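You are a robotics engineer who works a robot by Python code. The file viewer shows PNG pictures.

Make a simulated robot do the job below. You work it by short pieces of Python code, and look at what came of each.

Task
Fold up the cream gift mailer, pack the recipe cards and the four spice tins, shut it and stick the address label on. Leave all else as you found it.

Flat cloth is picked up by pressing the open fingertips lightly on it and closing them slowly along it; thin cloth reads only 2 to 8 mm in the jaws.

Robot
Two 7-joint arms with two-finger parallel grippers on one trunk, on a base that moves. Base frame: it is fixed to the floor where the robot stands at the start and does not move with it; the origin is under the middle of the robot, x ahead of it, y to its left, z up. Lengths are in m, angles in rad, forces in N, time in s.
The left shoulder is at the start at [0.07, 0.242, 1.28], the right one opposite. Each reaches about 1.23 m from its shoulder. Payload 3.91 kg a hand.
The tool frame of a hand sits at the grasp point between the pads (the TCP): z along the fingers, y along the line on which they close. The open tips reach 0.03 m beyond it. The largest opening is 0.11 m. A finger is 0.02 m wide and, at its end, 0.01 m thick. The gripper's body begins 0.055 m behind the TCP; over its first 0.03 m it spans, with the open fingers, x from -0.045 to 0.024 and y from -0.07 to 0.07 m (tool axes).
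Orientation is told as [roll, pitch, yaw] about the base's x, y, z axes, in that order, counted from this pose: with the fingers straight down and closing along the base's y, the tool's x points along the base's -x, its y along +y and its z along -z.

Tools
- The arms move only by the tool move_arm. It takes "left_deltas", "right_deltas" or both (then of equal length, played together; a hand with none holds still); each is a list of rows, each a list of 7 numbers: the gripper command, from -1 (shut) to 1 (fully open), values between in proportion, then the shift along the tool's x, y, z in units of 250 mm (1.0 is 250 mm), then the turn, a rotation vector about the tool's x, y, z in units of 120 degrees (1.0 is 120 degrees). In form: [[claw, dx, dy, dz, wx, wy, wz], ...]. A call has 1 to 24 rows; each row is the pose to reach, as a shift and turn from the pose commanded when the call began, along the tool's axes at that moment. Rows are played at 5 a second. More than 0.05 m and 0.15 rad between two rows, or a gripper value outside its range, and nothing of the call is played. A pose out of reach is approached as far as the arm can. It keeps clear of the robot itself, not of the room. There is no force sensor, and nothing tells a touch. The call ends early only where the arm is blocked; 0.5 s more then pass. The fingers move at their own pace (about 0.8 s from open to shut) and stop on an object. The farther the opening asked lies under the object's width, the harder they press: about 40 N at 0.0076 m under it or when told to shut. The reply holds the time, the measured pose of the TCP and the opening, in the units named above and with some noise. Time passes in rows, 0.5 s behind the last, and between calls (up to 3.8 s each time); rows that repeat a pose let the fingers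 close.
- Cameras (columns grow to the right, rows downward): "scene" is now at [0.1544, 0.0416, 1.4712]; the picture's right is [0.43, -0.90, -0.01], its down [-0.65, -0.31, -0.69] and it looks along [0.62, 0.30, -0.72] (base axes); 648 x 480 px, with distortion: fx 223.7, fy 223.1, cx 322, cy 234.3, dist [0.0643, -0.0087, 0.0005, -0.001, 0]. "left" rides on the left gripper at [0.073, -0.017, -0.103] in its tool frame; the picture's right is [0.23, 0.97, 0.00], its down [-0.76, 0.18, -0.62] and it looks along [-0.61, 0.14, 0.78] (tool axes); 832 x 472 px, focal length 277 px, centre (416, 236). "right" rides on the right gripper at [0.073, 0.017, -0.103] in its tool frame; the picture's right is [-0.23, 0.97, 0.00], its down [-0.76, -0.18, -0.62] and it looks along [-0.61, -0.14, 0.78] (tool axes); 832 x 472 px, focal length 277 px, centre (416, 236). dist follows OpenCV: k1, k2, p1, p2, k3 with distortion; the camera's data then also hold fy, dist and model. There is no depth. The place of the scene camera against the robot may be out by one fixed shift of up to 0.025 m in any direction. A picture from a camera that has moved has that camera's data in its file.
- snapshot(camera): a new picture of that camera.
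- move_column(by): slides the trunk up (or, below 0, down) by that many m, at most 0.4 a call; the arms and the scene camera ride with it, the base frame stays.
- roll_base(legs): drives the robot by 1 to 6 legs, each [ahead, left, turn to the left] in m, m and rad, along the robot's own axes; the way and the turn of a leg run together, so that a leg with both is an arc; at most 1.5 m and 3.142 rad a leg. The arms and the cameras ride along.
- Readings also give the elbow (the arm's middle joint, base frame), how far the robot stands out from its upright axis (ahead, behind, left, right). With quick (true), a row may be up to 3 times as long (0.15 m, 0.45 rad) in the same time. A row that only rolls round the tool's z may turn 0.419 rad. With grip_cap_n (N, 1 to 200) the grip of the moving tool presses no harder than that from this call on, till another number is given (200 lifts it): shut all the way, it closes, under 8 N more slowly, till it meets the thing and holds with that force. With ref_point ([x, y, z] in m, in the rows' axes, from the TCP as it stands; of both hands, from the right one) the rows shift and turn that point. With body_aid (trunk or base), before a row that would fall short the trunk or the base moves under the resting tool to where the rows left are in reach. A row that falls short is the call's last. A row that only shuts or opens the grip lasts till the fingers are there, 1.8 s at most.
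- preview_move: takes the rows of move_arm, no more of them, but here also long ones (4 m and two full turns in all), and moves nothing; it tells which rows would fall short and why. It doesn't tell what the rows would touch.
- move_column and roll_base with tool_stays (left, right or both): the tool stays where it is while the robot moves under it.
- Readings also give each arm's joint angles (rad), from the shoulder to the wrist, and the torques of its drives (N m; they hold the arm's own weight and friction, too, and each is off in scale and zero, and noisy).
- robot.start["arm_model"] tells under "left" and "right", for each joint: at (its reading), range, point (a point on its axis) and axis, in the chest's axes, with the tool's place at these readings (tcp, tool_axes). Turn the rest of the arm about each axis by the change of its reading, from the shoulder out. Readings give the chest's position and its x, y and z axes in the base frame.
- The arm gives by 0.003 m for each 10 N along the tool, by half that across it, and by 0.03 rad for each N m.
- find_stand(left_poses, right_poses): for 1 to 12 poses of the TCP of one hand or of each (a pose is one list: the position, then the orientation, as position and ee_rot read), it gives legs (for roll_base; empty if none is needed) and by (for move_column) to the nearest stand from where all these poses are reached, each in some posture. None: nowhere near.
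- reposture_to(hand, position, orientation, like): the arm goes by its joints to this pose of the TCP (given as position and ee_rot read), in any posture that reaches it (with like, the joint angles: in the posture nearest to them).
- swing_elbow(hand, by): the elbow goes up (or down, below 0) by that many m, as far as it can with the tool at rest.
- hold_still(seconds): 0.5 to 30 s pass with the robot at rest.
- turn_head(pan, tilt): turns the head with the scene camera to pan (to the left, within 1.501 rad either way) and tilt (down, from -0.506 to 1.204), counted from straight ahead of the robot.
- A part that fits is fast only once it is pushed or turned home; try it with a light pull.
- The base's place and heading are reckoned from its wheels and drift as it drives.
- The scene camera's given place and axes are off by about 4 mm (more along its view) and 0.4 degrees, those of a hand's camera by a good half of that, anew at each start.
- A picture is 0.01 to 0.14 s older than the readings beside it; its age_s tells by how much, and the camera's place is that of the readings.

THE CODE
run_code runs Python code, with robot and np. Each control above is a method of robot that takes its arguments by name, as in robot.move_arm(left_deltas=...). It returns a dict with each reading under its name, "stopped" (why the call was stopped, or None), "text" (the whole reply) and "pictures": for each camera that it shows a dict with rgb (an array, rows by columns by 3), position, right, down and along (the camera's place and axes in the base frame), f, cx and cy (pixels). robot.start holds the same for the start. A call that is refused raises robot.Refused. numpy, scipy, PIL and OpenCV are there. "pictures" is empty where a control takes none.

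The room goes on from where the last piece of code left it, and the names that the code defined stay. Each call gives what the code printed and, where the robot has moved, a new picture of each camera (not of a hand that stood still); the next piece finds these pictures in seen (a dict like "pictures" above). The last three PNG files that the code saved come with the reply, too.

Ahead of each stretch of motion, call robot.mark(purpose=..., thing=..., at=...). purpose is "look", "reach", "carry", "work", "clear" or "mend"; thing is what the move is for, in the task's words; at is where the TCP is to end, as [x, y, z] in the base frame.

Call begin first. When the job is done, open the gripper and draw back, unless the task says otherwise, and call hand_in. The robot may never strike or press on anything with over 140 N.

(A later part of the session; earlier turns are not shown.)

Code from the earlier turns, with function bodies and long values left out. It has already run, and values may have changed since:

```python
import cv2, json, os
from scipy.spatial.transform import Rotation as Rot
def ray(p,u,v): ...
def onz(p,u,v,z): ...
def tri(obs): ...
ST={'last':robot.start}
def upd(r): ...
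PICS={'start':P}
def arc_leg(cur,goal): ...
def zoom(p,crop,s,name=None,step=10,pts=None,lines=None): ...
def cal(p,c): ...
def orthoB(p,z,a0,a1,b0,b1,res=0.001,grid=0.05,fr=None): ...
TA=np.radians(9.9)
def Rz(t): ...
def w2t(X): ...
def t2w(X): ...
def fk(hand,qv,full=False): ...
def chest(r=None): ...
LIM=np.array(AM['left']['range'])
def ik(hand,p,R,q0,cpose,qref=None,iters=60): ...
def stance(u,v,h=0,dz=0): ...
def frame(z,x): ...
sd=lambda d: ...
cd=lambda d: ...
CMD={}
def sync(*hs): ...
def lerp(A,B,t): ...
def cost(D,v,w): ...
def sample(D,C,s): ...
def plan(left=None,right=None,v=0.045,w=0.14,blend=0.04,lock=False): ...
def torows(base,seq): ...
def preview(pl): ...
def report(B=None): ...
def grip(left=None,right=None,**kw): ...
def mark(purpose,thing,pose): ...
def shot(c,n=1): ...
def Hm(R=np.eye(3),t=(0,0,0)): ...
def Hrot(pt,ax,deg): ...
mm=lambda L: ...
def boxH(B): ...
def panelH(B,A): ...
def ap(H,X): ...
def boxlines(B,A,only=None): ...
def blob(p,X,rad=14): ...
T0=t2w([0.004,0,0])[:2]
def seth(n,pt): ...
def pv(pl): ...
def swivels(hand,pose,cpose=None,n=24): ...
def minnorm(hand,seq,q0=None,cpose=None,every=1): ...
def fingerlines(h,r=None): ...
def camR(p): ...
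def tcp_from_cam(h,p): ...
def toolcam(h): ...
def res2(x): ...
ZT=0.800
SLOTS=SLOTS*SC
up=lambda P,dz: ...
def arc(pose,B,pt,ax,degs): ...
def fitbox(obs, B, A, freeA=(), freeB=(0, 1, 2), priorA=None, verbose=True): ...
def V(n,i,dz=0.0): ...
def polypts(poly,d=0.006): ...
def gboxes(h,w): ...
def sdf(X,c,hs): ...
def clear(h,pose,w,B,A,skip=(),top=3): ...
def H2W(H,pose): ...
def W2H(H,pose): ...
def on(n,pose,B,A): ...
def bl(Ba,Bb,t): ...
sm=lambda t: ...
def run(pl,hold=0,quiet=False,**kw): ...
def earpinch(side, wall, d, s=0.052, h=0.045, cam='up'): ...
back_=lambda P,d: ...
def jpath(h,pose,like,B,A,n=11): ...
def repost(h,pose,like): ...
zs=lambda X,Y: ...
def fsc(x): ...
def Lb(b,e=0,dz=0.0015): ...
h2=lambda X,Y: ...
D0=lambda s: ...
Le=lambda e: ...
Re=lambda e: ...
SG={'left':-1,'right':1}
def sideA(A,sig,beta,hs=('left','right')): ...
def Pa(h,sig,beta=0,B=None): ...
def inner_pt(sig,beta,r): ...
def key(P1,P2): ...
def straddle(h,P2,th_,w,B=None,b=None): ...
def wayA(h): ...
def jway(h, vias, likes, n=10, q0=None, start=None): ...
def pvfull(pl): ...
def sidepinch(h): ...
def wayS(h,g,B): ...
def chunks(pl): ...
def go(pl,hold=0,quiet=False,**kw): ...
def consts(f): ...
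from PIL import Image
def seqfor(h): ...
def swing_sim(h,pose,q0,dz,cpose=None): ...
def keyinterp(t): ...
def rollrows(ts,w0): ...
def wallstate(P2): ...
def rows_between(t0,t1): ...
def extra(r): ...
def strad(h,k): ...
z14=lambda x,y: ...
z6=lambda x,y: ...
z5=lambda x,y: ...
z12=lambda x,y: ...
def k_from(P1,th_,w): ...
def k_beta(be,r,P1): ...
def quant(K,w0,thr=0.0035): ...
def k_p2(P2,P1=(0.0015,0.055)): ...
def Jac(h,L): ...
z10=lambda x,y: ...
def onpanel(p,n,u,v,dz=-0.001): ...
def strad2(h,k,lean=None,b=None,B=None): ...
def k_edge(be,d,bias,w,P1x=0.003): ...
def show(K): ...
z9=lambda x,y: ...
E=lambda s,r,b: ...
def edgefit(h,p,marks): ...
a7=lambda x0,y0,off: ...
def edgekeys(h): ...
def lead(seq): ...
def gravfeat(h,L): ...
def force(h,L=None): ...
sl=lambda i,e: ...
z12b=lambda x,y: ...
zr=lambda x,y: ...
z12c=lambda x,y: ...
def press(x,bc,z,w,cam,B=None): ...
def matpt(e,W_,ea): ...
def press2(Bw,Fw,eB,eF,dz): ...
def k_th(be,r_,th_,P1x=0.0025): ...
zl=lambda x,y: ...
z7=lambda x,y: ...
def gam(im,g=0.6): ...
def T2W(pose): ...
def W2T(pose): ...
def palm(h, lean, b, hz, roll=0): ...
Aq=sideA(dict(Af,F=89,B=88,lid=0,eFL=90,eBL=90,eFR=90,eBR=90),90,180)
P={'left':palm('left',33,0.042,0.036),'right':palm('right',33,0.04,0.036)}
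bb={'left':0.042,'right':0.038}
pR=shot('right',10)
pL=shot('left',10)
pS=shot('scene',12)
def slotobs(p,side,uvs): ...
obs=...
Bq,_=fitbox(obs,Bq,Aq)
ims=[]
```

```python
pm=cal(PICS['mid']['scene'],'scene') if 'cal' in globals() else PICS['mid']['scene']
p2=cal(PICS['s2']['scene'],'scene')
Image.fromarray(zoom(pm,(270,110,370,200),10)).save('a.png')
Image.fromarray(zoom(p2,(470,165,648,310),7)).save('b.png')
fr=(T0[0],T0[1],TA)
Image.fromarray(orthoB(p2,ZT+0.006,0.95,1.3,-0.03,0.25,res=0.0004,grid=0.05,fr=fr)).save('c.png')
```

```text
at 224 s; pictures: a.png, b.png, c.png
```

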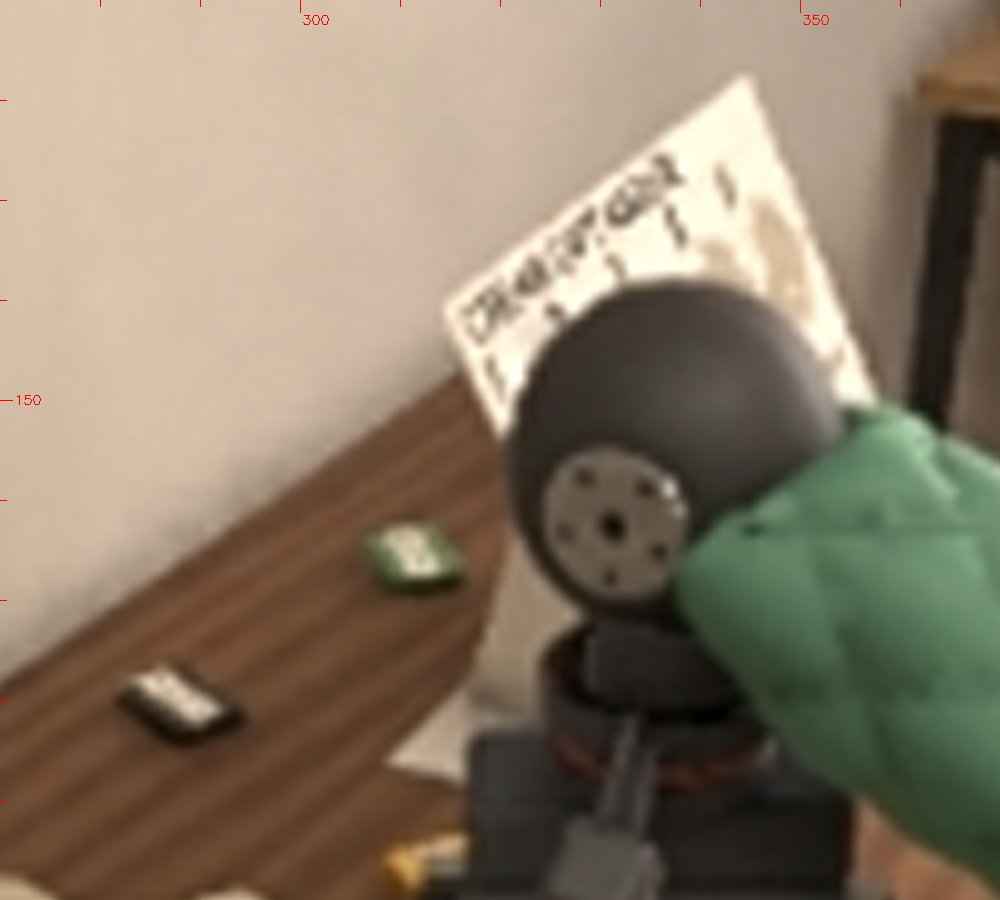

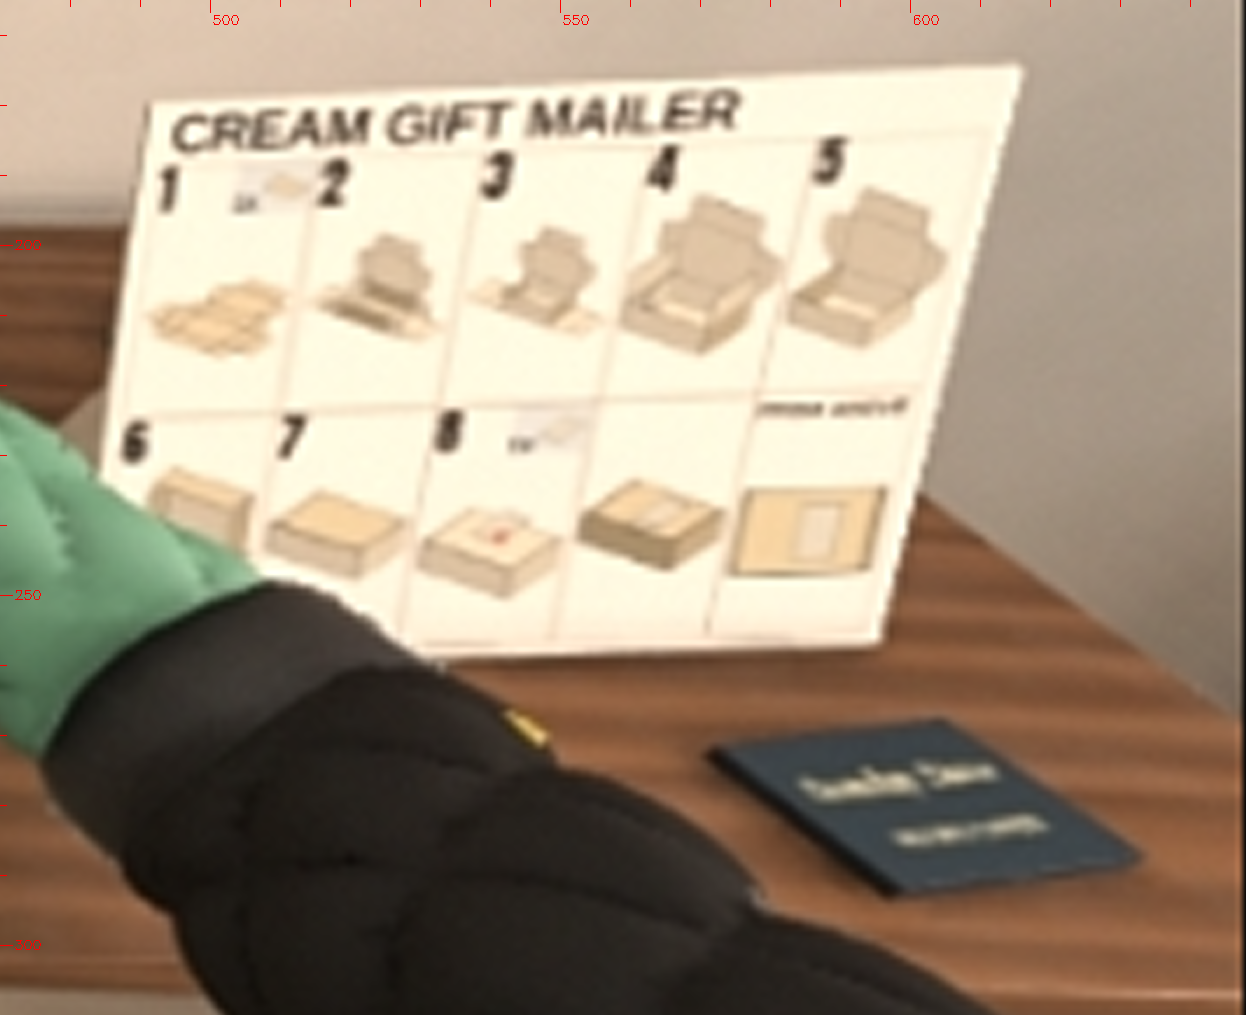

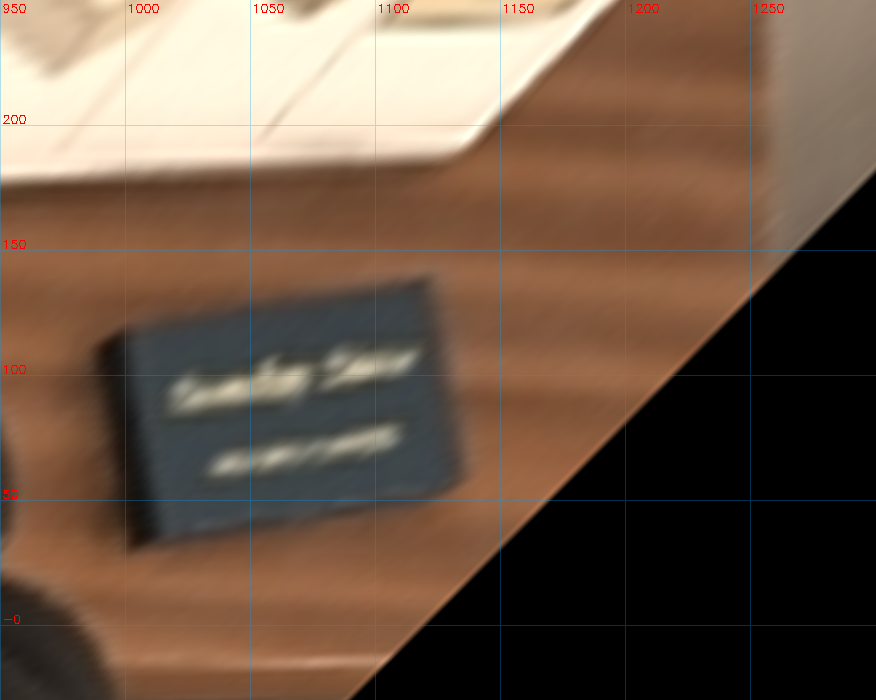

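```python
print(LIM)
pf=cal(PICS['front']['scene'],'scene')
Image.fromarray(zoom(pf,(360,160,580,280),5)).save('a.png')
for k in('start','mid'):
    Image.fromarray(cv2.resize(PICS[k]['left']['rgb'],None,fx=1.5,fy=1.5,interpolation=cv2.INTER_CUBIC)).save('l_%s.png'%k)
```

```text
[[-1.1519  2.9671]
 [-0.4014  2.5656]
 [-2.5656  2.5656]
 [ 0.0349  2.5133]
 [-2.8623  2.8623]
 [-2.0071  2.0071]
 [-3.002   3.002 ]]
at 224 s; pictures: a.png, l_start.png, l_mid.png
```

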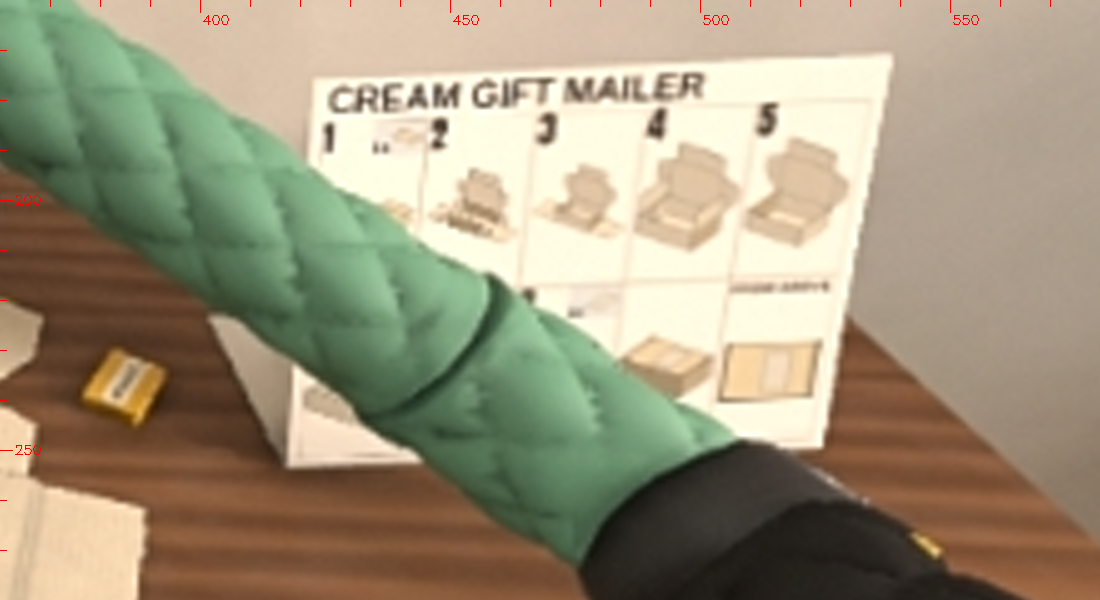

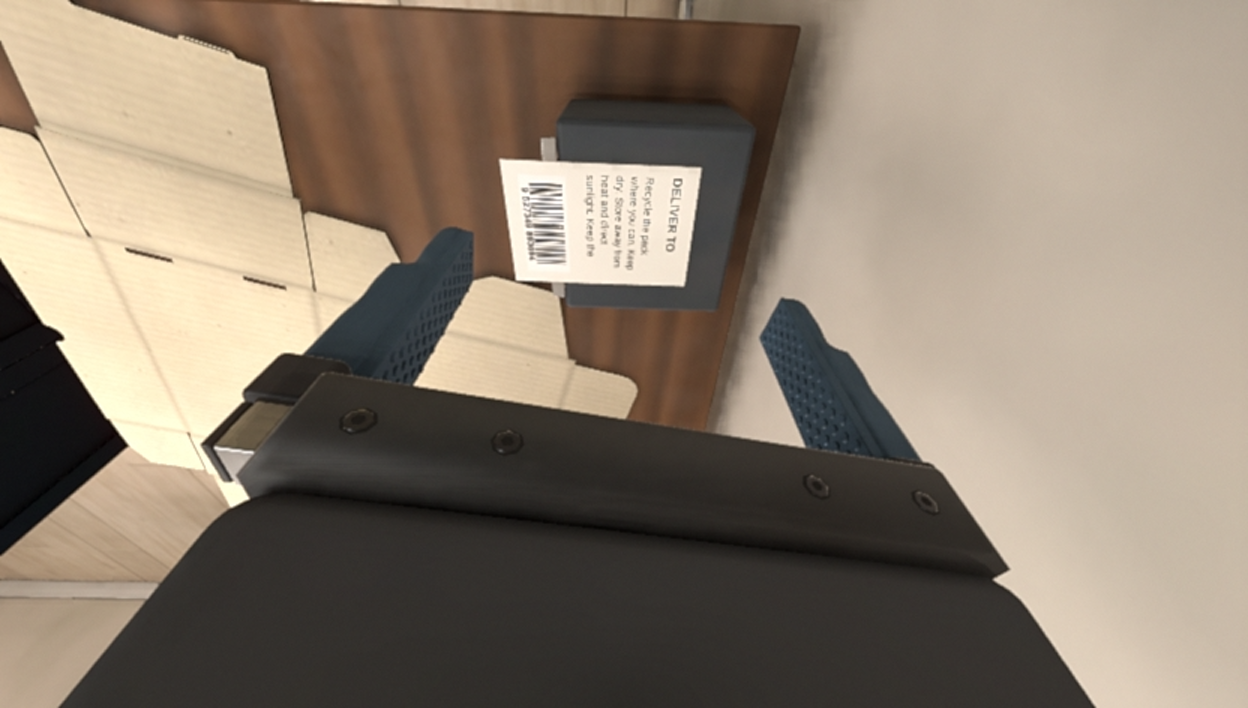

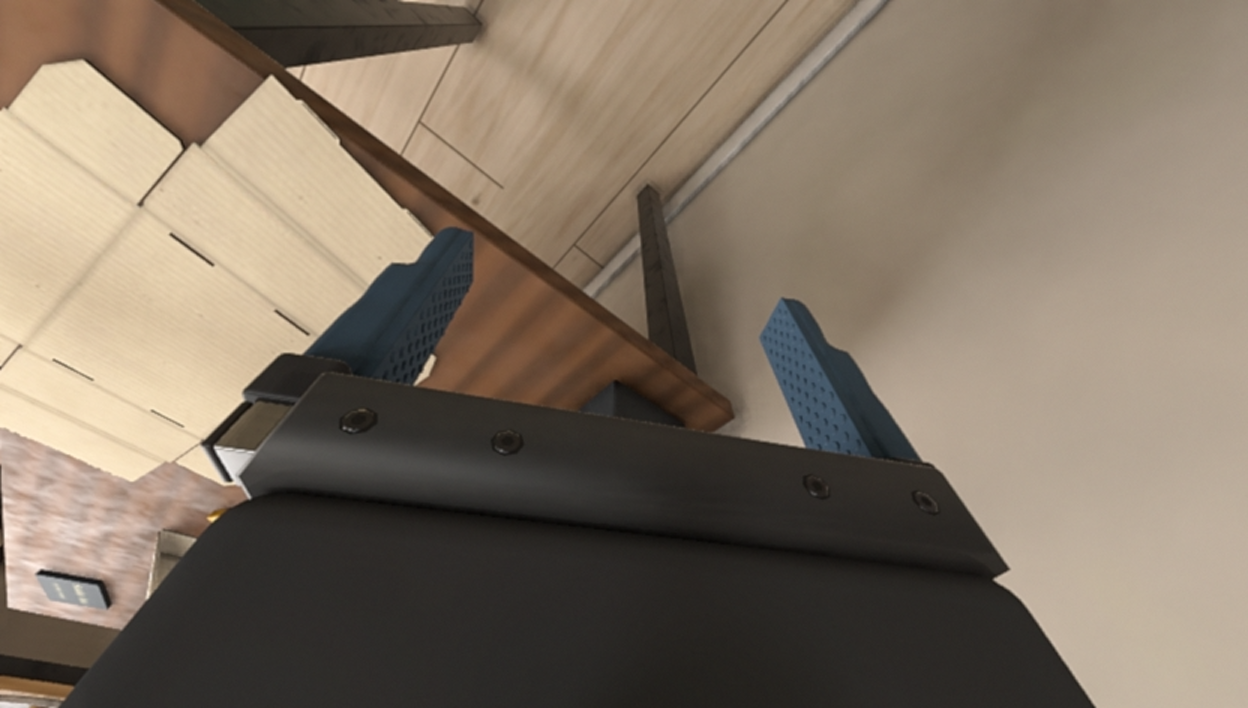

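```python
for o in ([(pf,422.7,175.5),(p2,491.3,179.5),(pS,479.8,198.5),(pm,314.3,140.5)],[(pf,538.3,170.8),(p2,616,174.3),(pS,595.6,194),(pm,344.5,117.3)]):
    X,e=tri(o); print(np.round(w2t(X),3),np.round(e,3))
for p,uv in((pf,(417.3,253.5)),(pf,(524.3,249.3)),(p2,(595.5,257)),(pf,(401.3,223)),(pS,(448,240.5)),(pm,(308.5,186.3))):
    print(np.round(w2t(onz(p,*uv,ZT)),3))
print('tins',[np.round(w2t(onz(p,*uv,ZT+0.02)),3) for p,uv in((pm,(288,179.7)),(pm,(311,165)),(pS,(435.5,221)),(pf,(385,236)))])
for h in('left','right'):
    q=np.array(ST['last'][h+'_joint angles']); cp,cR=chest(); pp,RR,pts,axs=fk(h,q,True)
    print(h,np.round(w2t(cp+pts@cR.T),3).tolist(), np.round((pts[5]-pp)@RR,3))
print(w2t(chest()[0]), robot.start['stands out'])
```

```text
[0.733 0.352 1.043] [0.005 0.004 0.005 0.004]
[1.189 0.395 1.034] [0.007 0.006 0.007 0.006]
[0.721 0.168 0.8  ]
[1.142 0.196 0.8  ]
[1.143 0.195 0.8  ]
[0.707 0.361 0.8  ]
[0.712 0.362 0.8  ]
[0.675 0.368 0.8  ]
tins [array([0.65 , 0.492, 0.82 ]), array([0.881, 0.477, 0.82 ]), array([0.692, 0.484, 0.82 ]), array([0.605, 0.25 , 0.82 ])]
left [[-0.044, -0.512, 1.359], [-0.13, -0.512, 1.359], [-0.225, -0.384, 1.327], [-0.417, -0.069, 1.233], [-0.278, -0.023, 1.16], [0.037, 0.006, 1.035], [0.037, 0.036, 0.989]] [-0.   -0.   -0.19]
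right [[0.268, -0.511, 1.359], [0.355, -0.51, 1.359], [0.476, -0.415, 1.309], [0.736, -0.171, 1.177], [0.601, -0.096, 1.119], [0.287, -0.001, 1.033], [0.287, 0.03, 0.987]] [-0.   -0.   -0.19]
[ 0.1133 -0.5683  1.3582] [0.797, 0.27, 0.525, 0.541]
at 224 s; pictures: none, as the robot has not moved
```

```python
def down(u,v,ztip,cam,lean=0,ldir=-90):
    # fingers down; cam: table azimuth (deg) of the camera side; lean: the hand's top leans toward azimuth ldir
    R0=frame([0,0,-1],[cd(cam),sd(cam),0]); Rl=Rot.from_rotvec(np.radians(lean)*np.array([-sd(ldir),cd(ldir),0])).as_matrix()
    R=Rl@R0; return T2W((np.array([u,v,ztip])-0.03*R[:,2],R))
STAND=[np.array([[0.733,0.352,1.05],[1.189,0.395,1.045]]),np.array([[0.72,0.32,1.07],[1.17,0.35,1.07]])]
def armclear(h,q,cp):
    pp,RR,pts,axs=fk(h,q,True); X=w2t(cp[0]+pts@cp[1].T); t=np.linspace(0,1,40)[:,None]
    F=X[3]*(1-t)+X[5]*t; rad=0.065*(1-t[:,0])+0.036*t[:,0]; rad[-1]=0.052
    return [round(float((np.linalg.norm(F[:,None]-(S[0]*(1-t)+S[1]*t)[None],axis=2).min(1)-rad).min()),3) for S in STAND],np.round(X[3],2)
def path(wps,n=10):
    out=[]
    for a,b in zip(wps[:-1],wps[1:]):
        out+=[lerp(a,b,x)[:2] for x in np.linspace(0,1,n+1)[1:]]
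    return out
cp0=chest(); q0=np.array(ST['last']['right_joint angles'])
R0=down(0.45,-0.17,1.0,45)
qa=minnorm('right',path([CMD['right'],R0]),q0,cp0,every=0)[-1]; print(np.round(qa,2),armclear('right',qa,cp0))
for (su,sv,sh,dz) in((0.66,-0.42,20,0.08),(0.66,-0.42,20,0.18),(0.62,-0.42,0,0.08)):
  for up_ in(0.15,0.3):
    cp=stance(su,sv,np.radians(sh),dz); pp,RR=fk('right',qa); P0=(cp[0]+cp[1]@pp,cp[1]@RR)
    q=swing_sim('right',P0,qa,up_,cp); print('--',su,sv,sh,dz,up_,np.round(w2t(P0[0]),2),np.round(q,2))
    seq=[('cards',[down(1.06,0.085,0.803,10)]),('box',[down(0.6,0.03,1.0,-45),down(0.105,0.1,0.81,-90)]),('green',[down(0.55,0.15,1.12,-90),down(0.92,0.49,1.12,-90),down(0.92,0.49,0.803,-90)]),
         ('box',[down(0.92,0.49,1.12,-90),down(0.55,0.15,1.12,-90),down(0.22,0.1,0.81,-90)]),('red',[down(0.55,0.15,1.12,-90),down(1.13,0.5,1.12,-90),down(1.13,0.5,0.803,-90)])]
    cur=P0
    for n,w in seq:
        qs=minnorm('right',path([cur]+w),q,cp,every=0); q=qs[-1]; cur=w[-1]; pp,RR=fk('right',q)
        print(n,np.round(q,2),'err %.3f'%np.linalg.norm(cp[0]+cp[1]@pp-cur[0]),armclear('right',q,cp))
```

```text
[ 1.07  1.41 -1.45  2.5  -1.89  1.42  1.9 ] ([0.548, 0.51], array([ 0.88, -0.4 ,  1.3 ]))
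-- 0.66 -0.42 20 0.08 0.15 [0.84 0.1  1.03] [ 2.14  1.28 -2.57  2.51 -1.85  1.16  1.99]
cards [ 1.75  1.75 -2.56  2.22 -2.16  0.98  2.42] err 0.000 ([0.245, 0.209], array([ 1.39, -0.15,  1.32]))
box [ 0.23 -0.36 -0.27  1.38 -2.84  1.42  2.99] err 0.135 ([0.413, 0.391], array([ 0.62, -0.2 ,  0.88]))
green [ 0.39  0.32  0.31  1.4  -2.84  1.87  2.99] err 0.022 ([0.014, 0.042], array([0.95, 0.01, 0.9 ]))
box [ 0.04 -0.39 -0.12  1.64 -2.84  1.5   2.99] err 0.111 ([0.341, 0.324], array([ 0.64, -0.28,  0.87]))
red [ 0.37  0.5   0.39  1.26 -2.86  1.81  2.99] err 0.000 ([-0.0, 0.028], array([1.05, 0.01, 0.94]))
-- 0.66 -0.42 20 0.08 0.3 [0.84 0.1  1.03] [ 2.14  1.28 -2.57  2.51 -1.85  1.16  1.99]
cards [ 1.75  1.75 -2.56  2.22 -2.16  0.98  2.42] err 0.000 ([0.245, 0.209], array([ 1.39, -0.15,  1.32]))
box [ 0.23 -0.36 -0.27  1.38 -2.84  1.42  2.99] err 0.135 ([0.413, 0.391], array([ 0.62, -0.2 ,  0.88]))
green [ 0.39  0.32  0.31  1.4  -2.84  1.87  2.99] err 0.022 ([0.014, 0.042], array([0.95, 0.01, 0.9 ]))
box [ 0.04 -0.39 -0.12  1.64 -2.84  1.5   2.99] err 0.111 ([0.341, 0.324], array([ 0.64, -0.28,  0.87]))
red [ 0.37  0.5   0.39  1.26 -2.86  1.81  2.99] err 0.000 ([-0.0, 0.028], array([1.05, 0.01, 0.94]))
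-- 0.66 -0.42 20 0.18 0.15 [0.84 0.1  1.13] [ 2.14  1.28 -2.57  2.51 -1.85  1.16  1.99]
cards [ 1.47  1.47 -2.56  2.07 -2.3   0.69  2.7 ] err 0.000 ([0.245, 0.209], array([ 1.34, -0.02,  1.42]))
box [ 0.22 -0.4  -0.19  1.17 -2.83  1.22  3.  ] err 0.118 ([0.417, 0.391], array([ 0.61, -0.2 ,  0.99]))
green [ 0.36  0.31  0.28  1.24 -2.83  1.68  3.  ] err 0.019 ([-0.007, 0.014], array([ 0.95, -0.01,  1.  ]))
box [ 0.03 -0.4  -0.08  1.46 -2.83  1.32  3.  ] err 0.096 ([0.355, 0.337], array([ 0.64, -0.29,  0.97]))
red [ 0.36  0.48  0.36  1.1  -2.86  1.63  2.98] err 0.000 ([-0.022, -0.0], array([1.04, 0.01, 1.03]))
-- 0.66 -0.42 20 0.18 0.3 [0.84 0.1  1.13] [ 2.14  1.28 -2.57  2.51 -1.85  1.16  1.99]
cards [ 1.47  1.47 -2.56  2.07 -2.3   0.69  2.7 ] err 0.000 ([0.245, 0.209], array([ 1.34, -0.02,  1.42]))
box [ 0.22 -0.4  -0.19  1.17 -2.83  1.22  3.  ] err 0.118 ([0.417, 0.391], array([ 0.61, -0.2 ,  0.99]))
green [ 0.36  0.31  0.28  1.24 -2.83  1.68  3.  ] err 0.019 ([-0.007, 0.014], array([ 0.95, -0.01,  1.  ]))
box [ 0.03 -0.4  -0.08  1.46 -2.83  1.32  3.  ] err 0.096 ([0.355, 0.337], array([ 0.64, -0.29,  0.97]))
red [ 0.36  0.48  0.36  1.1  -2.86  1.63  2.98] err 0.000 ([-0.022, -0.0], array([1.04, 0.01, 1.03]))
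-- 0.62 -0.42 0 0.08 0.15 [0.96 0.01 1.03] [ 2.14  1.28 -2.57  2.51 -1.85  1.16  1.99]
cards [ 1.72  1.19 -2.54  2.09 -2.    0.85  2.44] err 0.000 ([0.245, 0.209], array([ 1.36, -0.13,  1.37]))
box [ 0.11 -0.37 -0.62  1.4  -2.82  1.36  2.99] err 0.144 ([0.418, 0.399], array([ 0.64, -0.26,  0.87]))
green [ 0.64  0.18 -0.1   1.12 -2.82  1.77  2.99] err 0.021 ([0.002, 0.026], array([0.96, 0.  , 0.96]))
box [ 0.04 -0.4  -0.45  1.52 -2.82  1.51  2.99] err 0.104 ([0.348, 0.329], array([ 0.64, -0.29,  0.87]))
red [ 0.69  0.34 -0.03  0.98 -2.86  1.7   2.98] err 0.000 ([-0.013, 0.011], array([1.04, 0.01, 1.  ]))
-- 0.62 -0.42 0 0.08 0.3 [0.96 0.01 1.03] [ 2.14  1.28 -2.57  2.51 -1.85  1.16  1.99]
cards [ 1.72  1.19 -2.54  2.09 -2.    0.85  2.44] err 0.000 ([0.245, 0.209], array([ 1.36, -0.13,  1.37]))
box [ 0.11 -0.37 -0.62  1.4  -2.82  1.36  2.99] err 0.144 ([0.418, 0.399], array([ 0.64, -0.26,  0.87]))
green [ 0.64  0.18 -0.1   1.12 -2.82  1.77  2.99] err 0.021 ([0.002, 0.026], array([0.96, 0.  , 0.96]))
box [ 0.04 -0.4  -0.45  1.52 -2.82  1.51  2.99] err 0.104 ([0.348, 0.329], array([ 0.64, -0.29,  0.87]))
red [ 0.69  0.34 -0.03  0.98 -2.86  1.7   2.98] err 0.000 ([-0.013, 0.011], array([1.04, 0.01, 1.  ]))
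at 224 s; pictures: none, as the robot has not moved
```

```python
def simpack(su,sv,sh,dz,up_,R0,verbose=True):
    qa=minnorm('right',path([CMD['right'],R0]),q0,cp0,every=0)[-1]
    cp=stance(su,sv,np.radians(sh),dz); pp,RR=fk('right',qa); P0=(cp[0]+cp[1]@pp,cp[1]@RR)
    q=swing_sim('right',P0,qa,up_,cp) if up_ else qa; print('--',su,sv,sh,dz,up_,np.round(w2t(P0[0]),2),np.round(q,2),armclear('right',q,cp)[1])
    seq=[('cards',[down(1.06,0.085,0.803,190)]),('box',[down(0.6,0.08,1.0,230),down(0.105,0.1,0.81,270)]),('green',[down(0.55,0.15,1.12,270),down(0.92,0.49,1.12,270),down(0.92,0.49,0.803,270)]),
         ('box',[down(0.92,0.49,1.12,270),down(0.55,0.15,1.12,270),down(0.22,0.1,0.81,270)]),('red',[down(0.55,0.15,1.12,270),down(1.13,0.5,1.12,270),down(1.13,0.5,0.803,270)])]
    cur=P0
    for n,w in seq:
        qs=minnorm('right',path([cur]+w),q,cp,every=0); q=qs[-1]; cur=w[-1]; pp,RR=fk('right',q)
        print(n,np.round(q,2),'err %.3f'%np.linalg.norm(cp[0]+cp[1]@pp-cur[0]),armclear('right',q,cp))
        if n in('green','red'):
            q2=swing_sim('right',cur,q,0.2,cp); print('    swung',np.round(q2,2),armclear('right',q2,cp))
R0=down(0.40,-0.05,1.0,130)
for a in((0.66,-0.42,20,0.08,0.0),(0.66,-0.42,20,0.08,0.2),(0.66,-0.42,20,0.19,0.2),(0.62,-0.42,0,0.08,0.2),(0.62,-0.42,0,0.19,0.2)): simpack(*a,R0)
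```

```text
-- 0.66 -0.42 20 0.08 0.0 [0.75 0.18 1.04] [ 1.43  1.17 -1.74  2.32 -1.82  1.39  0.48] [1.24 0.12 1.32]
cards [ 1.15  1.67 -2.03  2.22 -2.16  0.89 -0.64] err 0.000 ([0.246, 0.209], array([ 1.38, -0.11,  1.35]))
box [ 1.23 -0.16 -1.81  1.18 -1.81  1.28 -1.38] err 0.000 ([0.218, 0.179], array([0.58, 0.15, 1.18]))
green [ 1.27  1.06 -1.81  1.43 -1.65  1.06 -2.38] err 0.000 ([0.003, 0.003], array([1.19, 0.15, 1.27]))
    swung [ 1.74  0.85 -2.57  1.43 -1.22  0.71 -2.45] ([0.051, 0.063], array([1.11, 0.21, 1.4 ]))
box [ 1.25  0.06 -1.84  1.5  -1.87  1.28 -1.27] err 0.000 ([0.138, 0.099], array([0.68, 0.21, 1.19]))
red [ 1.27  1.22 -1.86  1.26 -1.49  1.01 -2.75] err 0.000 ([-0.001, -0.002], array([1.26, 0.09, 1.29]))
    swung [ 1.72  1.07 -2.57  1.26 -1.11  0.76 -2.84] ([0.035, 0.043], array([1.2 , 0.15, 1.37]))
-- 0.66 -0.42 20 0.08 0.2 [0.75 0.18 1.04] [ 2.13  0.93 -2.57  2.32 -1.7   0.95  0.57] [1.15 0.16 1.52]
cards [ 1.75  1.75 -2.57  2.22 -2.16  0.99 -0.72] err 0.000 ([0.245, 0.209], array([ 1.39, -0.15,  1.32]))
box [ 1.4  -0.22 -2.06  1.18 -1.55  1.1  -1.36] err 0.000 ([0.276, 0.238], array([0.55, 0.16, 1.26]))
green [ 1.54  0.99 -2.24  1.43 -1.47  0.89 -2.39] err 0.000 ([0.021, 0.028], array([1.16, 0.18, 1.33]))
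    swung [ 1.74  0.85 -2.57  1.43 -1.22  0.71 -2.45] ([0.051, 0.063], array([1.11, 0.21, 1.4 ]))
box [ 1.46 -0.03 -2.11  1.5  -1.64  1.03 -1.22] err 0.000 ([0.227, 0.192], array([0.63, 0.21, 1.29]))
red [ 1.57  1.15 -2.32  1.26 -1.3   0.87 -2.78] err 0.000 ([0.011, 0.016], array([1.23, 0.12, 1.34]))
    swung [ 1.72  1.07 -2.57  1.26 -1.11  0.76 -2.84] ([0.035, 0.043], array([1.2 , 0.15, 1.37]))
-- 0.66 -0.42 20 0.19 0.2 [0.75 0.18 1.15] [ 2.13  0.93 -2.57  2.32 -1.7   0.95  0.57] [1.15 0.16 1.63]
cards [ 1.45  1.44 -2.56  2.05 -2.32  0.67 -0.41] err 0.000 ([0.246, 0.209], array([ 1.34, -0.01,  1.43]))
box [ 1.23 -0.27 -2.09  0.98 -1.62  1.04 -1.44] err 0.000 ([0.32, 0.282], array([0.54, 0.12, 1.28]))
green [ 1.39  0.87 -2.27  1.26 -1.39  0.75 -2.45] err 0.000 ([0.034, 0.046], array([1.11, 0.2 , 1.38]))
    swung [ 1.54  0.75 -2.57  1.26 -1.09  0.58 -2.54] ([0.059, 0.074], array([1.06, 0.23, 1.43]))
box [ 1.31 -0.07 -2.15  1.33 -1.72  0.97 -1.27] err 0.000 ([0.266, 0.23], array([0.62, 0.19, 1.32]))
red [ 1.36  1.02 -2.32  1.08 -1.13  0.73 -2.89] err 0.000 ([0.023, 0.034], array([1.18, 0.16, 1.39]))
    swung [ 1.48  0.94 -2.57  1.08 -0.86  0.63 -3.  ] ([0.045, 0.058], array([1.15, 0.19, 1.41]))
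-- 0.62 -0.42 0 0.08 0.2 [0.91 0.11 1.04] [ 2.13  0.93 -2.57  2.32 -1.7   0.95  0.57] [ 1.28 -0.05  1.52]
cards [ 1.74  1.18 -2.57  2.09 -2.    0.83 -0.7 ] err 0.000 ([0.245, 0.209], array([ 1.35, -0.12,  1.37]))
box [ 0.95 -0.38 -1.6   1.12 -2.17  1.5  -1.59] err 0.028 ([0.255, 0.22], array([0.63, 0.05, 1.08]))
green [ 1.01  0.6  -1.26  1.17 -1.97  1.39 -2.61] err 0.000 ([-0.039, -0.036], array([1.14, 0.05, 1.13]))
    swung [ 1.55  0.5  -2.31  1.17 -1.24  0.89 -2.58] ([0.015, 0.019], array([1.1 , 0.14, 1.33]))
box [ 0.94 -0.2  -1.59  1.38 -2.18  1.56 -1.56] err 0.000 ([0.211, 0.179], array([0.72, 0.08, 1.06]))
red [ 1.01  0.73 -1.19  0.98 -1.91  1.34 -2.93] err 0.000 ([-0.036, -0.035], array([1.2 , 0.02, 1.15]))
    swung [ 1.6   0.57 -2.57  0.98 -0.82  0.82 -3.  ] ([0.019, 0.024], array([1.14, 0.12, 1.35]))
-- 0.62 -0.42 0 0.19 0.2 [0.91 0.11 1.15] [ 2.13  0.93 -2.57  2.32 -1.7   0.95  0.57] [ 1.28 -0.05  1.63]
cards [ 1.53  1.03 -2.57  1.93 -2.11  0.65 -0.57] err 0.000 ([0.246, 0.209], array([ 1.31, -0.05,  1.43]))
box [ 0.78 -0.39 -1.56  0.97 -2.34  1.4  -1.71] err 0.033 ([0.316, 0.279], array([ 0.62, -0.  ,  1.13]))
green [ 0.91  0.5  -1.21  0.98 -2.05  1.27 -2.7 ] err 0.000 ([-0.026, -0.036], array([1.09, 0.05, 1.19]))
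    swung [ 1.45  0.34 -2.55  0.98 -0.93  0.72 -2.75] ([0.029, 0.039], array([1.02, 0.16, 1.39]))
box [ 0.78 -0.22 -1.56  1.21 -2.35  1.47 -1.68] err 0.000 ([0.273, 0.237], array([0.71, 0.02, 1.1 ]))
red [ 1.11  0.63 -1.66  0.75 -1.57  1.06 -3.  ] err 0.002 ([-0.008, -0.012], array([1.15, 0.06, 1.27]))
    swung [ 1.36  0.5  -2.49  0.73 -0.8   0.81 -3.  ] ([0.013, 0.019], array([1.1 , 0.12, 1.35]))
at 224 s; pictures: none, as the robot has not moved
```

```python
for p in(pf,pS):
    o,d=ray(p,322,459); print(np.round(w2t(o),3),np.round(d@Rz(TA),3))
def q_up(h,pose,cp,q0):
    q=ik(h,*pose,q0,cp,qref=q0,iters=60)[0]; return swing_sim(h,pose,q,0.4,cp)
qg=np.array([1.54,0.75,-2.5,1.26,-1.09,0.58,-2.54])
for su,sv,sh,dz in((0.66,-0.42,20,0.19),(0.66,-0.36,20,0.19),(0.72,-0.37,30,0.19),(0.72,-0.37,30,0.08),(0.78,-0.37,40,0.19),(0.78,-0.37,40,0.08),(0.8,-0.37,25,0.19)):
    cp=stance(su,sv,np.radians(sh),dz); o=[]
    for n,ps in(('green',down(0.91,0.49,0.803,240)),('red',down(1.12,0.5,0.803,240)),('cards',down(1.06,0.085,0.803,190)),('box',down(0.105,0.1,0.81,270))):
        q=q_up('right',ps,cp,qg); pp,RR=fk('right',q); o.append('%s q%s e%.3f %s'%(n,np.round(q[:4],1),np.linalg.norm(cp[0]+cp[1]@pp-ps[0]),armclear('right',q,cp)[0]))
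    print(su,sv,sh,dz,' | '.join(o))
```

```text
[ 0.342 -0.452  1.467] [ 0.     0.07  -0.998]
[ 0.12  -0.418  1.546] [-0.001  0.07  -0.998]
0.66 -0.42 20 0.19 green q[ 1.5  0.7 -2.6  1.3] e0.035 [0.06, 0.075] | red q[ 1.5  0.9 -2.6  1.1] e0.032 [0.046, 0.059] | cards q[ 1.5  1.4 -2.6  2. ] e0.028 [0.228, 0.192] | box q[ 1.5 -0.4 -2.6  1. ] e0.047 [0.419, 0.383]
0.66 -0.36 20 0.19 green q[ 1.6  0.8 -2.6  1.4] e0.034 [0.068, 0.087] | red q[ 1.5  1.  -2.6  1.3] e0.032 [0.053, 0.07] | cards q[ 1.4  1.5 -2.6  2.1] e0.027 [0.228, 0.191] | box q[ 1.5 -0.4 -2.6  1.1] e0.079 [0.399, 0.365]
0.72 -0.37 30 0.19 green q[ 1.6  1.  -2.6  1.5] e0.031 [0.071, 0.092] | red q[ 1.6  1.2 -2.6  1.4] e0.029 [0.055, 0.074] | cards q[ 1.3  1.5 -2.6  2.2] e0.027 [0.229, 0.192] | box q[ 1.5 -0.4 -2.6  1. ] e0.023 [0.438, 0.402]
0.72 -0.37 30 0.08 green q[ 1.8  1.1 -2.6  1.7] e0.029 [0.06, 0.075] | red q[ 1.8  1.4 -2.6  1.5] e0.027 [0.036, 0.044] | cards q[-0.9  2.  -0.5  2.4] e0.006 [0.238, 0.192] | box q[ 1.7 -0.4 -2.6  1.2] e0.021 [0.443, 0.408]
0.78 -0.37 40 0.19 green q[ 1.6  1.1 -2.6  1.6] e0.029 [0.074, 0.097] | red q[ 1.6  1.4 -2.6  1.5] e0.028 [0.058, 0.077] | cards q[ 1.2  1.6 -2.6  2.2] e0.027 [0.23, 0.187] | box q[ 1.5 -0.3 -2.6  0.9] e0.035 [0.434, 0.398]
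0.78 -0.37 40 0.08 green q[ 1.8  1.3 -2.6  1.7] e0.027 [0.06, 0.076] | red q[-1.   2.2 -0.4  1.6] e0.000 [0.059, 0.089] | cards q[-0.7  1.9 -0.7  2.4] e0.010 [0.227, 0.179] | box q[ 1.7 -0.3 -2.6  1.1] e0.045 [0.438, 0.402]
0.8 -0.37 25 0.19 green q[ 1.6  0.7 -2.6  1.4] e0.035 [0.071, 0.093] | red q[ 1.6  1.  -2.6  1.4] e0.032 [0.058, 0.078] | cards q[ 1.4  1.2 -2.6  2.2] e0.029 [0.23, 0.192] | box q[ 1.3 -0.4 -2.6  0.6] e0.184 [0.301, 0.263]
at 224 s; pictures: none, as the robot has not moved
```

```python
def ik3(h,pose,q0,cp,q3):
    p=cp[1].T@(pose[0]-cp[0]); R=cp[1].T@pose[1]; q=np.array(q0,float); q[2]=q3; fr_=[0,1,3,4,5,6]
    for it in range(80):
        pp,RR,pts,axs=fk(h,q,True); e=np.r_[p-pp,0.3*Rot.from_matrix(R@RR.T).as_rotvec()]
        J=np.r_[np.cross(axs,pp-pts).T,0.3*axs.T][:,fr_]; dq=J.T@np.linalg.solve(J@J.T+1e-4*np.eye(6),e); dq*=min(1,0.2/max(1e-9,abs(dq).max()))
        q[fr_]+=dq; q=np.clip(q,LIM[:,0],LIM[:,1])
    return q,np.linalg.norm(e)
for su,sv,sh,dz in((0.66,-0.42,20,0.19),(0.66,-0.36,20,0.19),(0.72,-0.37,30,0.19),(0.72,-0.33,30,0.19),(0.78,-0.35,40,0.19),(0.84,-0.35,50,0.19)):
    cp=stance(su,sv,np.radians(sh),dz); o=[]
    for n,ps,q3 in(('green',down(0.91,0.49,0.803,220),-2.45),('red',down(1.12,0.5,0.803,220),-2.45),('red12',down(1.12,0.5,0.803,220,12,90),-2.45),('cards',down(1.06,0.085,0.803,190),-2.3),('box',down(0.105,0.1,0.81,270),-2.1)):
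        q,e=ik3('right',ps,qg,cp,q3); o.append('%s q%s e%.3f %s'%(n,np.round(q[[1,3,5]],1),e,armclear('right',q,cp)[0]))
    print(su,sv,sh,dz,' | '.join(o))
```

```text
0.66 -0.42 20 0.19 green q[0.8 1.3 0.7] e0.000 [0.041, 0.055] | red q[1.  1.1 0.7] e0.000 [0.027, 0.04] | red12 q[0.9 0.9 0.9] e0.000 [0.048, 0.058] | cards q[1.5 2.  0.7] e0.000 [0.246, 0.209] | box q[-0.3  1.   1. ] e0.000 [0.322, 0.284]
0.66 -0.36 20 0.19 green q[0.9 1.4 0.6] e0.000 [0.049, 0.066] | red q[1.1 1.3 0.6] e0.000 [0.033, 0.049] | red12 q[1.  1.1 0.9] e0.000 [0.059, 0.073] | cards q[1.5 2.1 0.7] e0.000 [0.246, 0.209] | box q[-0.3  1.1  1. ] e0.000 [0.292, 0.256]
0.72 -0.37 30 0.19 green q[1.  1.5 0.6] e0.000 [0.053, 0.074] | red q[1.3 1.4 0.6] e0.000 [0.037, 0.055] | red12 q[1.2 1.2 0.8] e0.000 [0.065, 0.081] | cards q[1.5 2.2 0.7] e0.000 [0.246, 0.209] | box q[-0.2  1.   1. ] e0.000 [0.303, 0.267]
0.72 -0.33 30 0.19 green q[1.1 1.6 0.6] e0.000 [0.058, 0.08] | red q[1.3 1.5 0.6] e0.000 [0.04, 0.059] | red12 q[1.2 1.3 0.8] e0.000 [0.07, 0.088] | cards q[1.5 2.2 0.7] e0.000 [0.246, 0.209] | box q[-0.2  1.   1. ] e0.000 [0.29, 0.255]
0.78 -0.35 40 0.19 green q[1.2 1.6 0.6] e0.000 [0.061, 0.085] | red q[1.5 1.5 0.6] e0.000 [0.043, 0.064] | red12 q[1.4 1.4 0.8] e0.000 [0.074, 0.093] | cards q[1.5 2.2 0.7] e0.002 [0.237, 0.19] | box q[-0.1  1.   1. ] e0.000 [0.303, 0.268]
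0.84 -0.35 50 0.19 green q[1.4 1.7 0.6] e0.000 [0.065, 0.091] | red q[1.6 1.6 0.6] e0.000 [0.047, 0.071] | red12 q[1.5 1.5 0.7] e0.000 [0.079, 0.102] | cards q[1.5 2.3 0.7] e0.053 [0.209, 0.16] | box q[-0.   0.9  1. ] e0.000 [0.309, 0.274]
at 224 s; pictures: none, as the robot has not moved
```

```python
for h in('left','right'):
    for dz in(0,0.04,0.08,0.13):
        print(h,dz,clear(h,(CMD[h][0]+[0,0,dz],CMD[h][1]),0.034,Bq,Aq,top=3))
cp1=(cp0[0]+[0,0,0.13],cp0[1])
PK=down(-0.15,-0.01,1.02,-40); R0=down(0.475,-0.19,1.0,150)
for h,P in(('left',PK),('right',R0)):
    c=(CMD[h][0]+[0,0,0.13],CMD[h][1]); mid=(c[0]+Rz(TA)@[SG[h]*0.02,-0.07,0.01],lerp(c,P,0.15)[1])
    seq=path([c,mid,P],8); qs=minnorm(h,seq,None,cp1,every=5)
    print([clear(h,s,0.034,Bq,Aq,top=1)[0] for s in seq[::2]])
cur=(0.115,-0.582,0)
r=ST['last']; xy=r['robot x, y, heading']; g=t2w([0.72,-0.37,0]); leg=arc_leg(xy,(g[0],g[1],TA+np.pi/2+np.radians(30))); print(xy,leg)
```

```text
left 0 [(9, 'iL', 'fin+'), (9, 'sL', 'fin+'), (14, 'eBL', 'fin+')]
left 0.04 [(10, 'iL', 'tip+'), (10, 'sL', 'tip+'), (15, 'eBL', 'tip+')]
left 0.08 [(31, 'tuck', 'cam'), (36, 'iL', 'tip+'), (36, 'sL', 'tip+')]
left 0.13 [(39, 'tuck', 'cam'), (40, 'dL', 'tip-'), (41, 'lid', 'tip+')]
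right 0 [(12, 'iR', 'tip-'), (12, 'oR', 'fin+'), (12, 'sR', 'fin-')]
right 0.04 [(12, 'iR', 'tip-'), (12, 'sR', 'tip-'), (13, 'oR', 'tip+')]
right 0.08 [(36, 'iR', 'tip-'), (36, 'sR', 'tip-'), (37, 'oR', 'tip+')]
right 0.13 [(47, 'tuck', 'cam'), (50, 'lid', 'tip-'), (52, 'dR', 'tip+')]
0 [ 1.33  0.62 -1.96  1.97 -2.61  1.18  1.68] 0.000 [-0.42 -0.07  1.36]
5 [ 1.37  0.66 -2.03  2.07 -2.61  1.13  1.52] 0.000 [-0.44 -0.08  1.39]
10 [ 1.67  0.73 -2.34  2.15 -2.36  0.78  0.68] 0.000 [-0.47 -0.09  1.5 ]
15 [ 1.9   0.76 -2.56  2.15 -1.81  0.81 -0.91] 0.000 [-0.49 -0.12  1.59]
[(46, 'tuck', 'cam'), (61, 'tuck', 'cam'), (77, 'tuck', 'cam'), (90, 'iL', 'tip+'), (97, 'oL', 'tip+'), (121, 'dL', 'tip-'), (146, 'dL', 'fin-'), (179, 'dL', 'fin-')]
0 [ 1.09  0.85 -1.68  2.03 -2.66  1.18  1.44] 0.000 [ 0.74 -0.17  1.31]
5 [ 1.1   0.91 -1.71  2.12 -2.63  1.17  1.35] 0.000 [ 0.76 -0.19  1.32]
10 [ 1.19  1.11 -1.84  2.28 -2.43  1.09  0.9 ] 0.000 [ 0.82 -0.26  1.38]
15 [ 1.27  1.39 -2.    2.43 -2.19  1.17  0.13] 0.000 [ 0.88 -0.39  1.44]
[(54, 'tuck', 'cam'), (69, 'tuck', 'cam'), (84, 'tuck', 'cam'), (91, 'iR', 'tip-'), (95, 'oR', 'tip-'), (129, 'oR', 'tip-'), (189, 'oR', 'tip-'), (238, 'table', 'tip+')]
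[0.8361, -0.6241, 1.744] [0.04745806558012127, -0.6496376229614055, 0.5231826983406338]
at 224 s; pictures: none, as the robot has not moved
```

```python
R0=down(0.46,-0.15,1.01,150)
mark('clear','mailer',(CMD['right'][0]+[0,0,0.13],None))
r=upd(robot.move_column(by=0.13)); print(r['stopped']); sync(); report()
wps={}
for h,P,w in(('left',PK,0.04),('right',R0,0.075)):
    c=CMD[h]; mid=(c[0]+Rz(TA)@[SG[h]*0.02,-0.07,0.01],lerp(c,P,0.15)[1]); wps[h]=[(*mid,0.04),(*P,w)]
mark('reach','recipe cards',R0)
r=go(plan(**wps))
```

```text
None
Traceback (most recent call last):
  File "code146", line 4, in <module>
    r=upd(robot.move_column(by=0.13)); print(r['stopped']); sync(); report()
                                                            ~~~~^^
  File "code15", line 8, in sync
    for h in hs or ('left','right'): CMD[h]=meas(h)
                                            ~~~~^^^
  File "code15", line 6, in meas
    r=r or ST['last']; return (np.array(r[h+'_position']),rpy2R(r[h+'_ee_rot']))
                                                          ~~~~~^^^^^^^^^^^^^^^^
  File "code5", line 5, in rpy2R
    def rpy2R(e): return Rot.from_euler('xyz',e).as_matrix()@R0
                         ~~~~~~~~~~~~~~~~~~~~~~~~~~~~~~~~~~~^~~
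ValueError: setting an array element with a sequence. The requested array has an inhomogeneous shape after 2 dimensions. The detected shape was (2, 3) + inhomogeneous part.
at 226 s; pictures: scene, right, left
```

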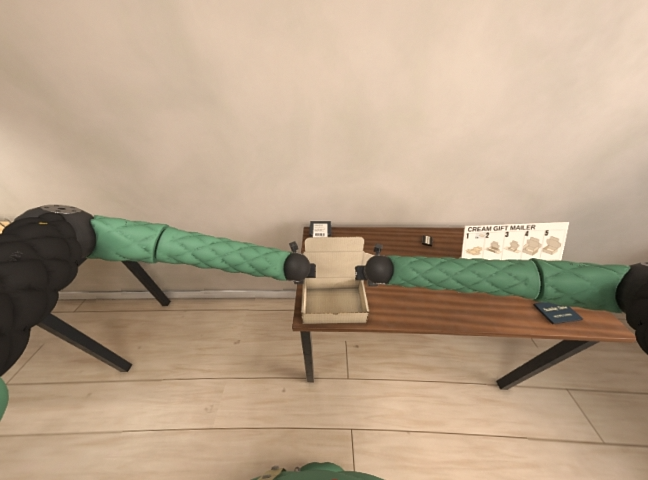

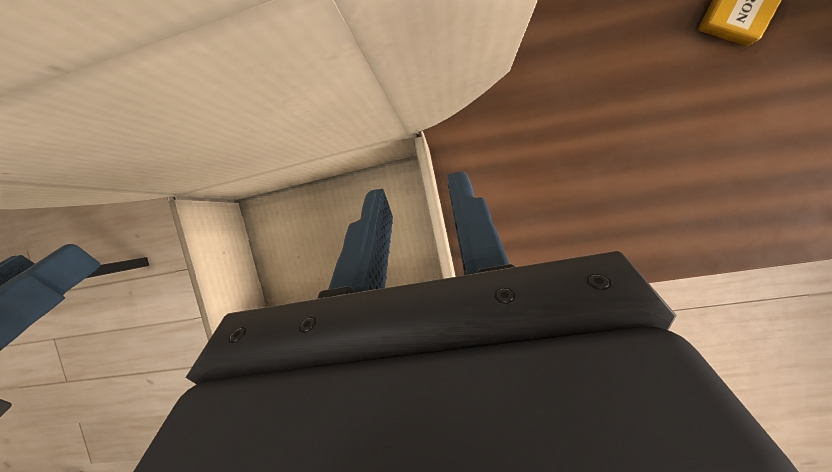

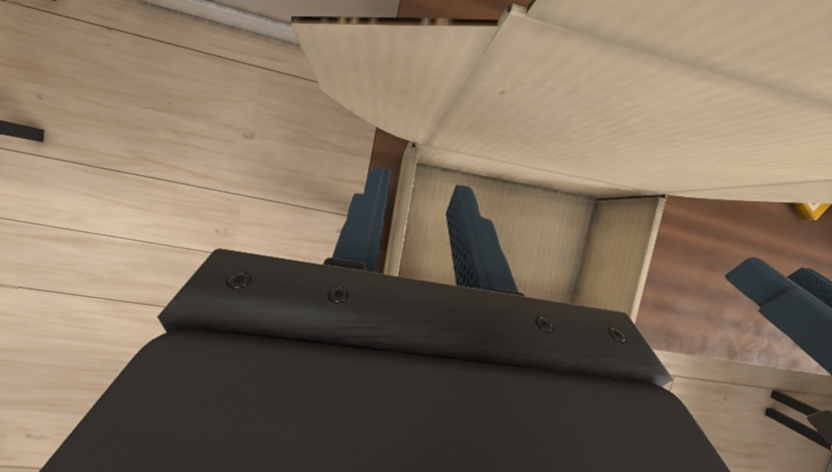

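```python
PRE=R0; R0=np.diag([-1.,1,-1])
import types,builtins,dis
def gl(code):
    s={i.argval for i in dis.get_instructions(code) if i.opname=='LOAD_GLOBAL'}
    for c in code.co_consts:
        if isinstance(c,types.CodeType): s|=gl(c)
    return s
core=['upd','sync','meas','report','force','mark','plan','go','run','grip','pvfull','minnorm','ik','fk','chest','stance','lerp','dist','dense','frame','tipp','about','Rax','Rz','B2W','W2B','on','panelH','ap','clear','fitbox','shot','proj','ray','onz','tri','zoom','boxlines','orthoB','tcp_from_cam','t2w','w2t','swing_sim','repost','jpath']
seen_=set(); stack=list(core); data=set()
while stack:
    n=stack.pop()
    if n in seen_ or n not in globals(): continue
    seen_.add(n); o=globals()[n]
    if isinstance(o,types.FunctionType) and o.__globals__ is globals(): stack+=list(gl(o.__code__))
    elif not isinstance(o,types.ModuleType): data.add(n)
print('data',sorted(data)); print('funcs',sorted(seen_-data))
sync(); report()
pS=shot('scene',8); pL=shot('left',6); pR=shot('right',6); PICS['upS']=pS; PICS['upL']=pL; PICS['upR']=pR
Image.fromarray(np.vstack([zoom(pR,(0,0,832,360),1.5,lines=boxlines(Bq,Aq)),zoom(pL,(0,0,832,360),1.5,lines=boxlines(Bq,Aq))])).save('b.png')
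```

```text
data ['AM', 'CMD', 'DM', 'GM', 'GRIP', 'LIM', 'LOG', 'MOUNT', 'PAN', 'PP', 'R0', 'Rot', 'SLOTS', 'ST', 'T0', 'TA', 'ZB', 'ZT', 'ang', 'cen', 'least_squares', 'robot']
funcs ['B2W', 'H2W', 'Hm', 'Hrot', 'Image', 'R2rpy', 'Rax', 'Rz', 'W2B', 'about', 'adj', 'ap', 'boxH', 'boxlines', 'cal', 'camR', 'chest', 'chunks', 'clear', 'cost', 'cv2', 'dense', 'dist', 'fitbox', 'fk', 'force', 'frame', 'gboxes', 'go', 'gravfeat', 'grip', 'ik', 'jpath', 'lerp', 'mark', 'meas', 'minnorm', 'np', 'on', 'onz', 'orthoB', 'panelH', 'plan', 'proj', 'pvfull', 'ray', 'report', 'repost', 'rpy2R', 'run', 'sample', 'sdf', 'shot', 'stance', 'swing_sim', 'sync', 't2w', 'tcp_from_cam', 'tipp', 'torows', 'tri', 'upd', 'w2t', 'zoom']
left tcp(table) [0.0375 0.1175 0.9996] err mm [0. 0. 0.] deg [0. 0. 0.] grip 0.0341 q [ 1.32  0.62 -1.95  1.98 -2.62  1.21  1.72] tau [41.99, 5.57, 22.9, 9.89, -0.14, 0.39, -0.41] elbow [-0.42 -0.07  1.36]
right tcp(table) [0.2875 0.1115 0.9964] err mm [0. 0. 0.] deg [0. 0. 0.] grip 0.0344 q [ 1.08  0.85 -1.68  2.04 -2.69  1.19  1.47] tau [37.5, 8.68, 15.42, 5.81, -0.49, -0.06, -0.34] elbow [ 0.74 -0.17  1.31]
clock 226.2 chest z 1.4906
at 226 s; pictures: b.png
```

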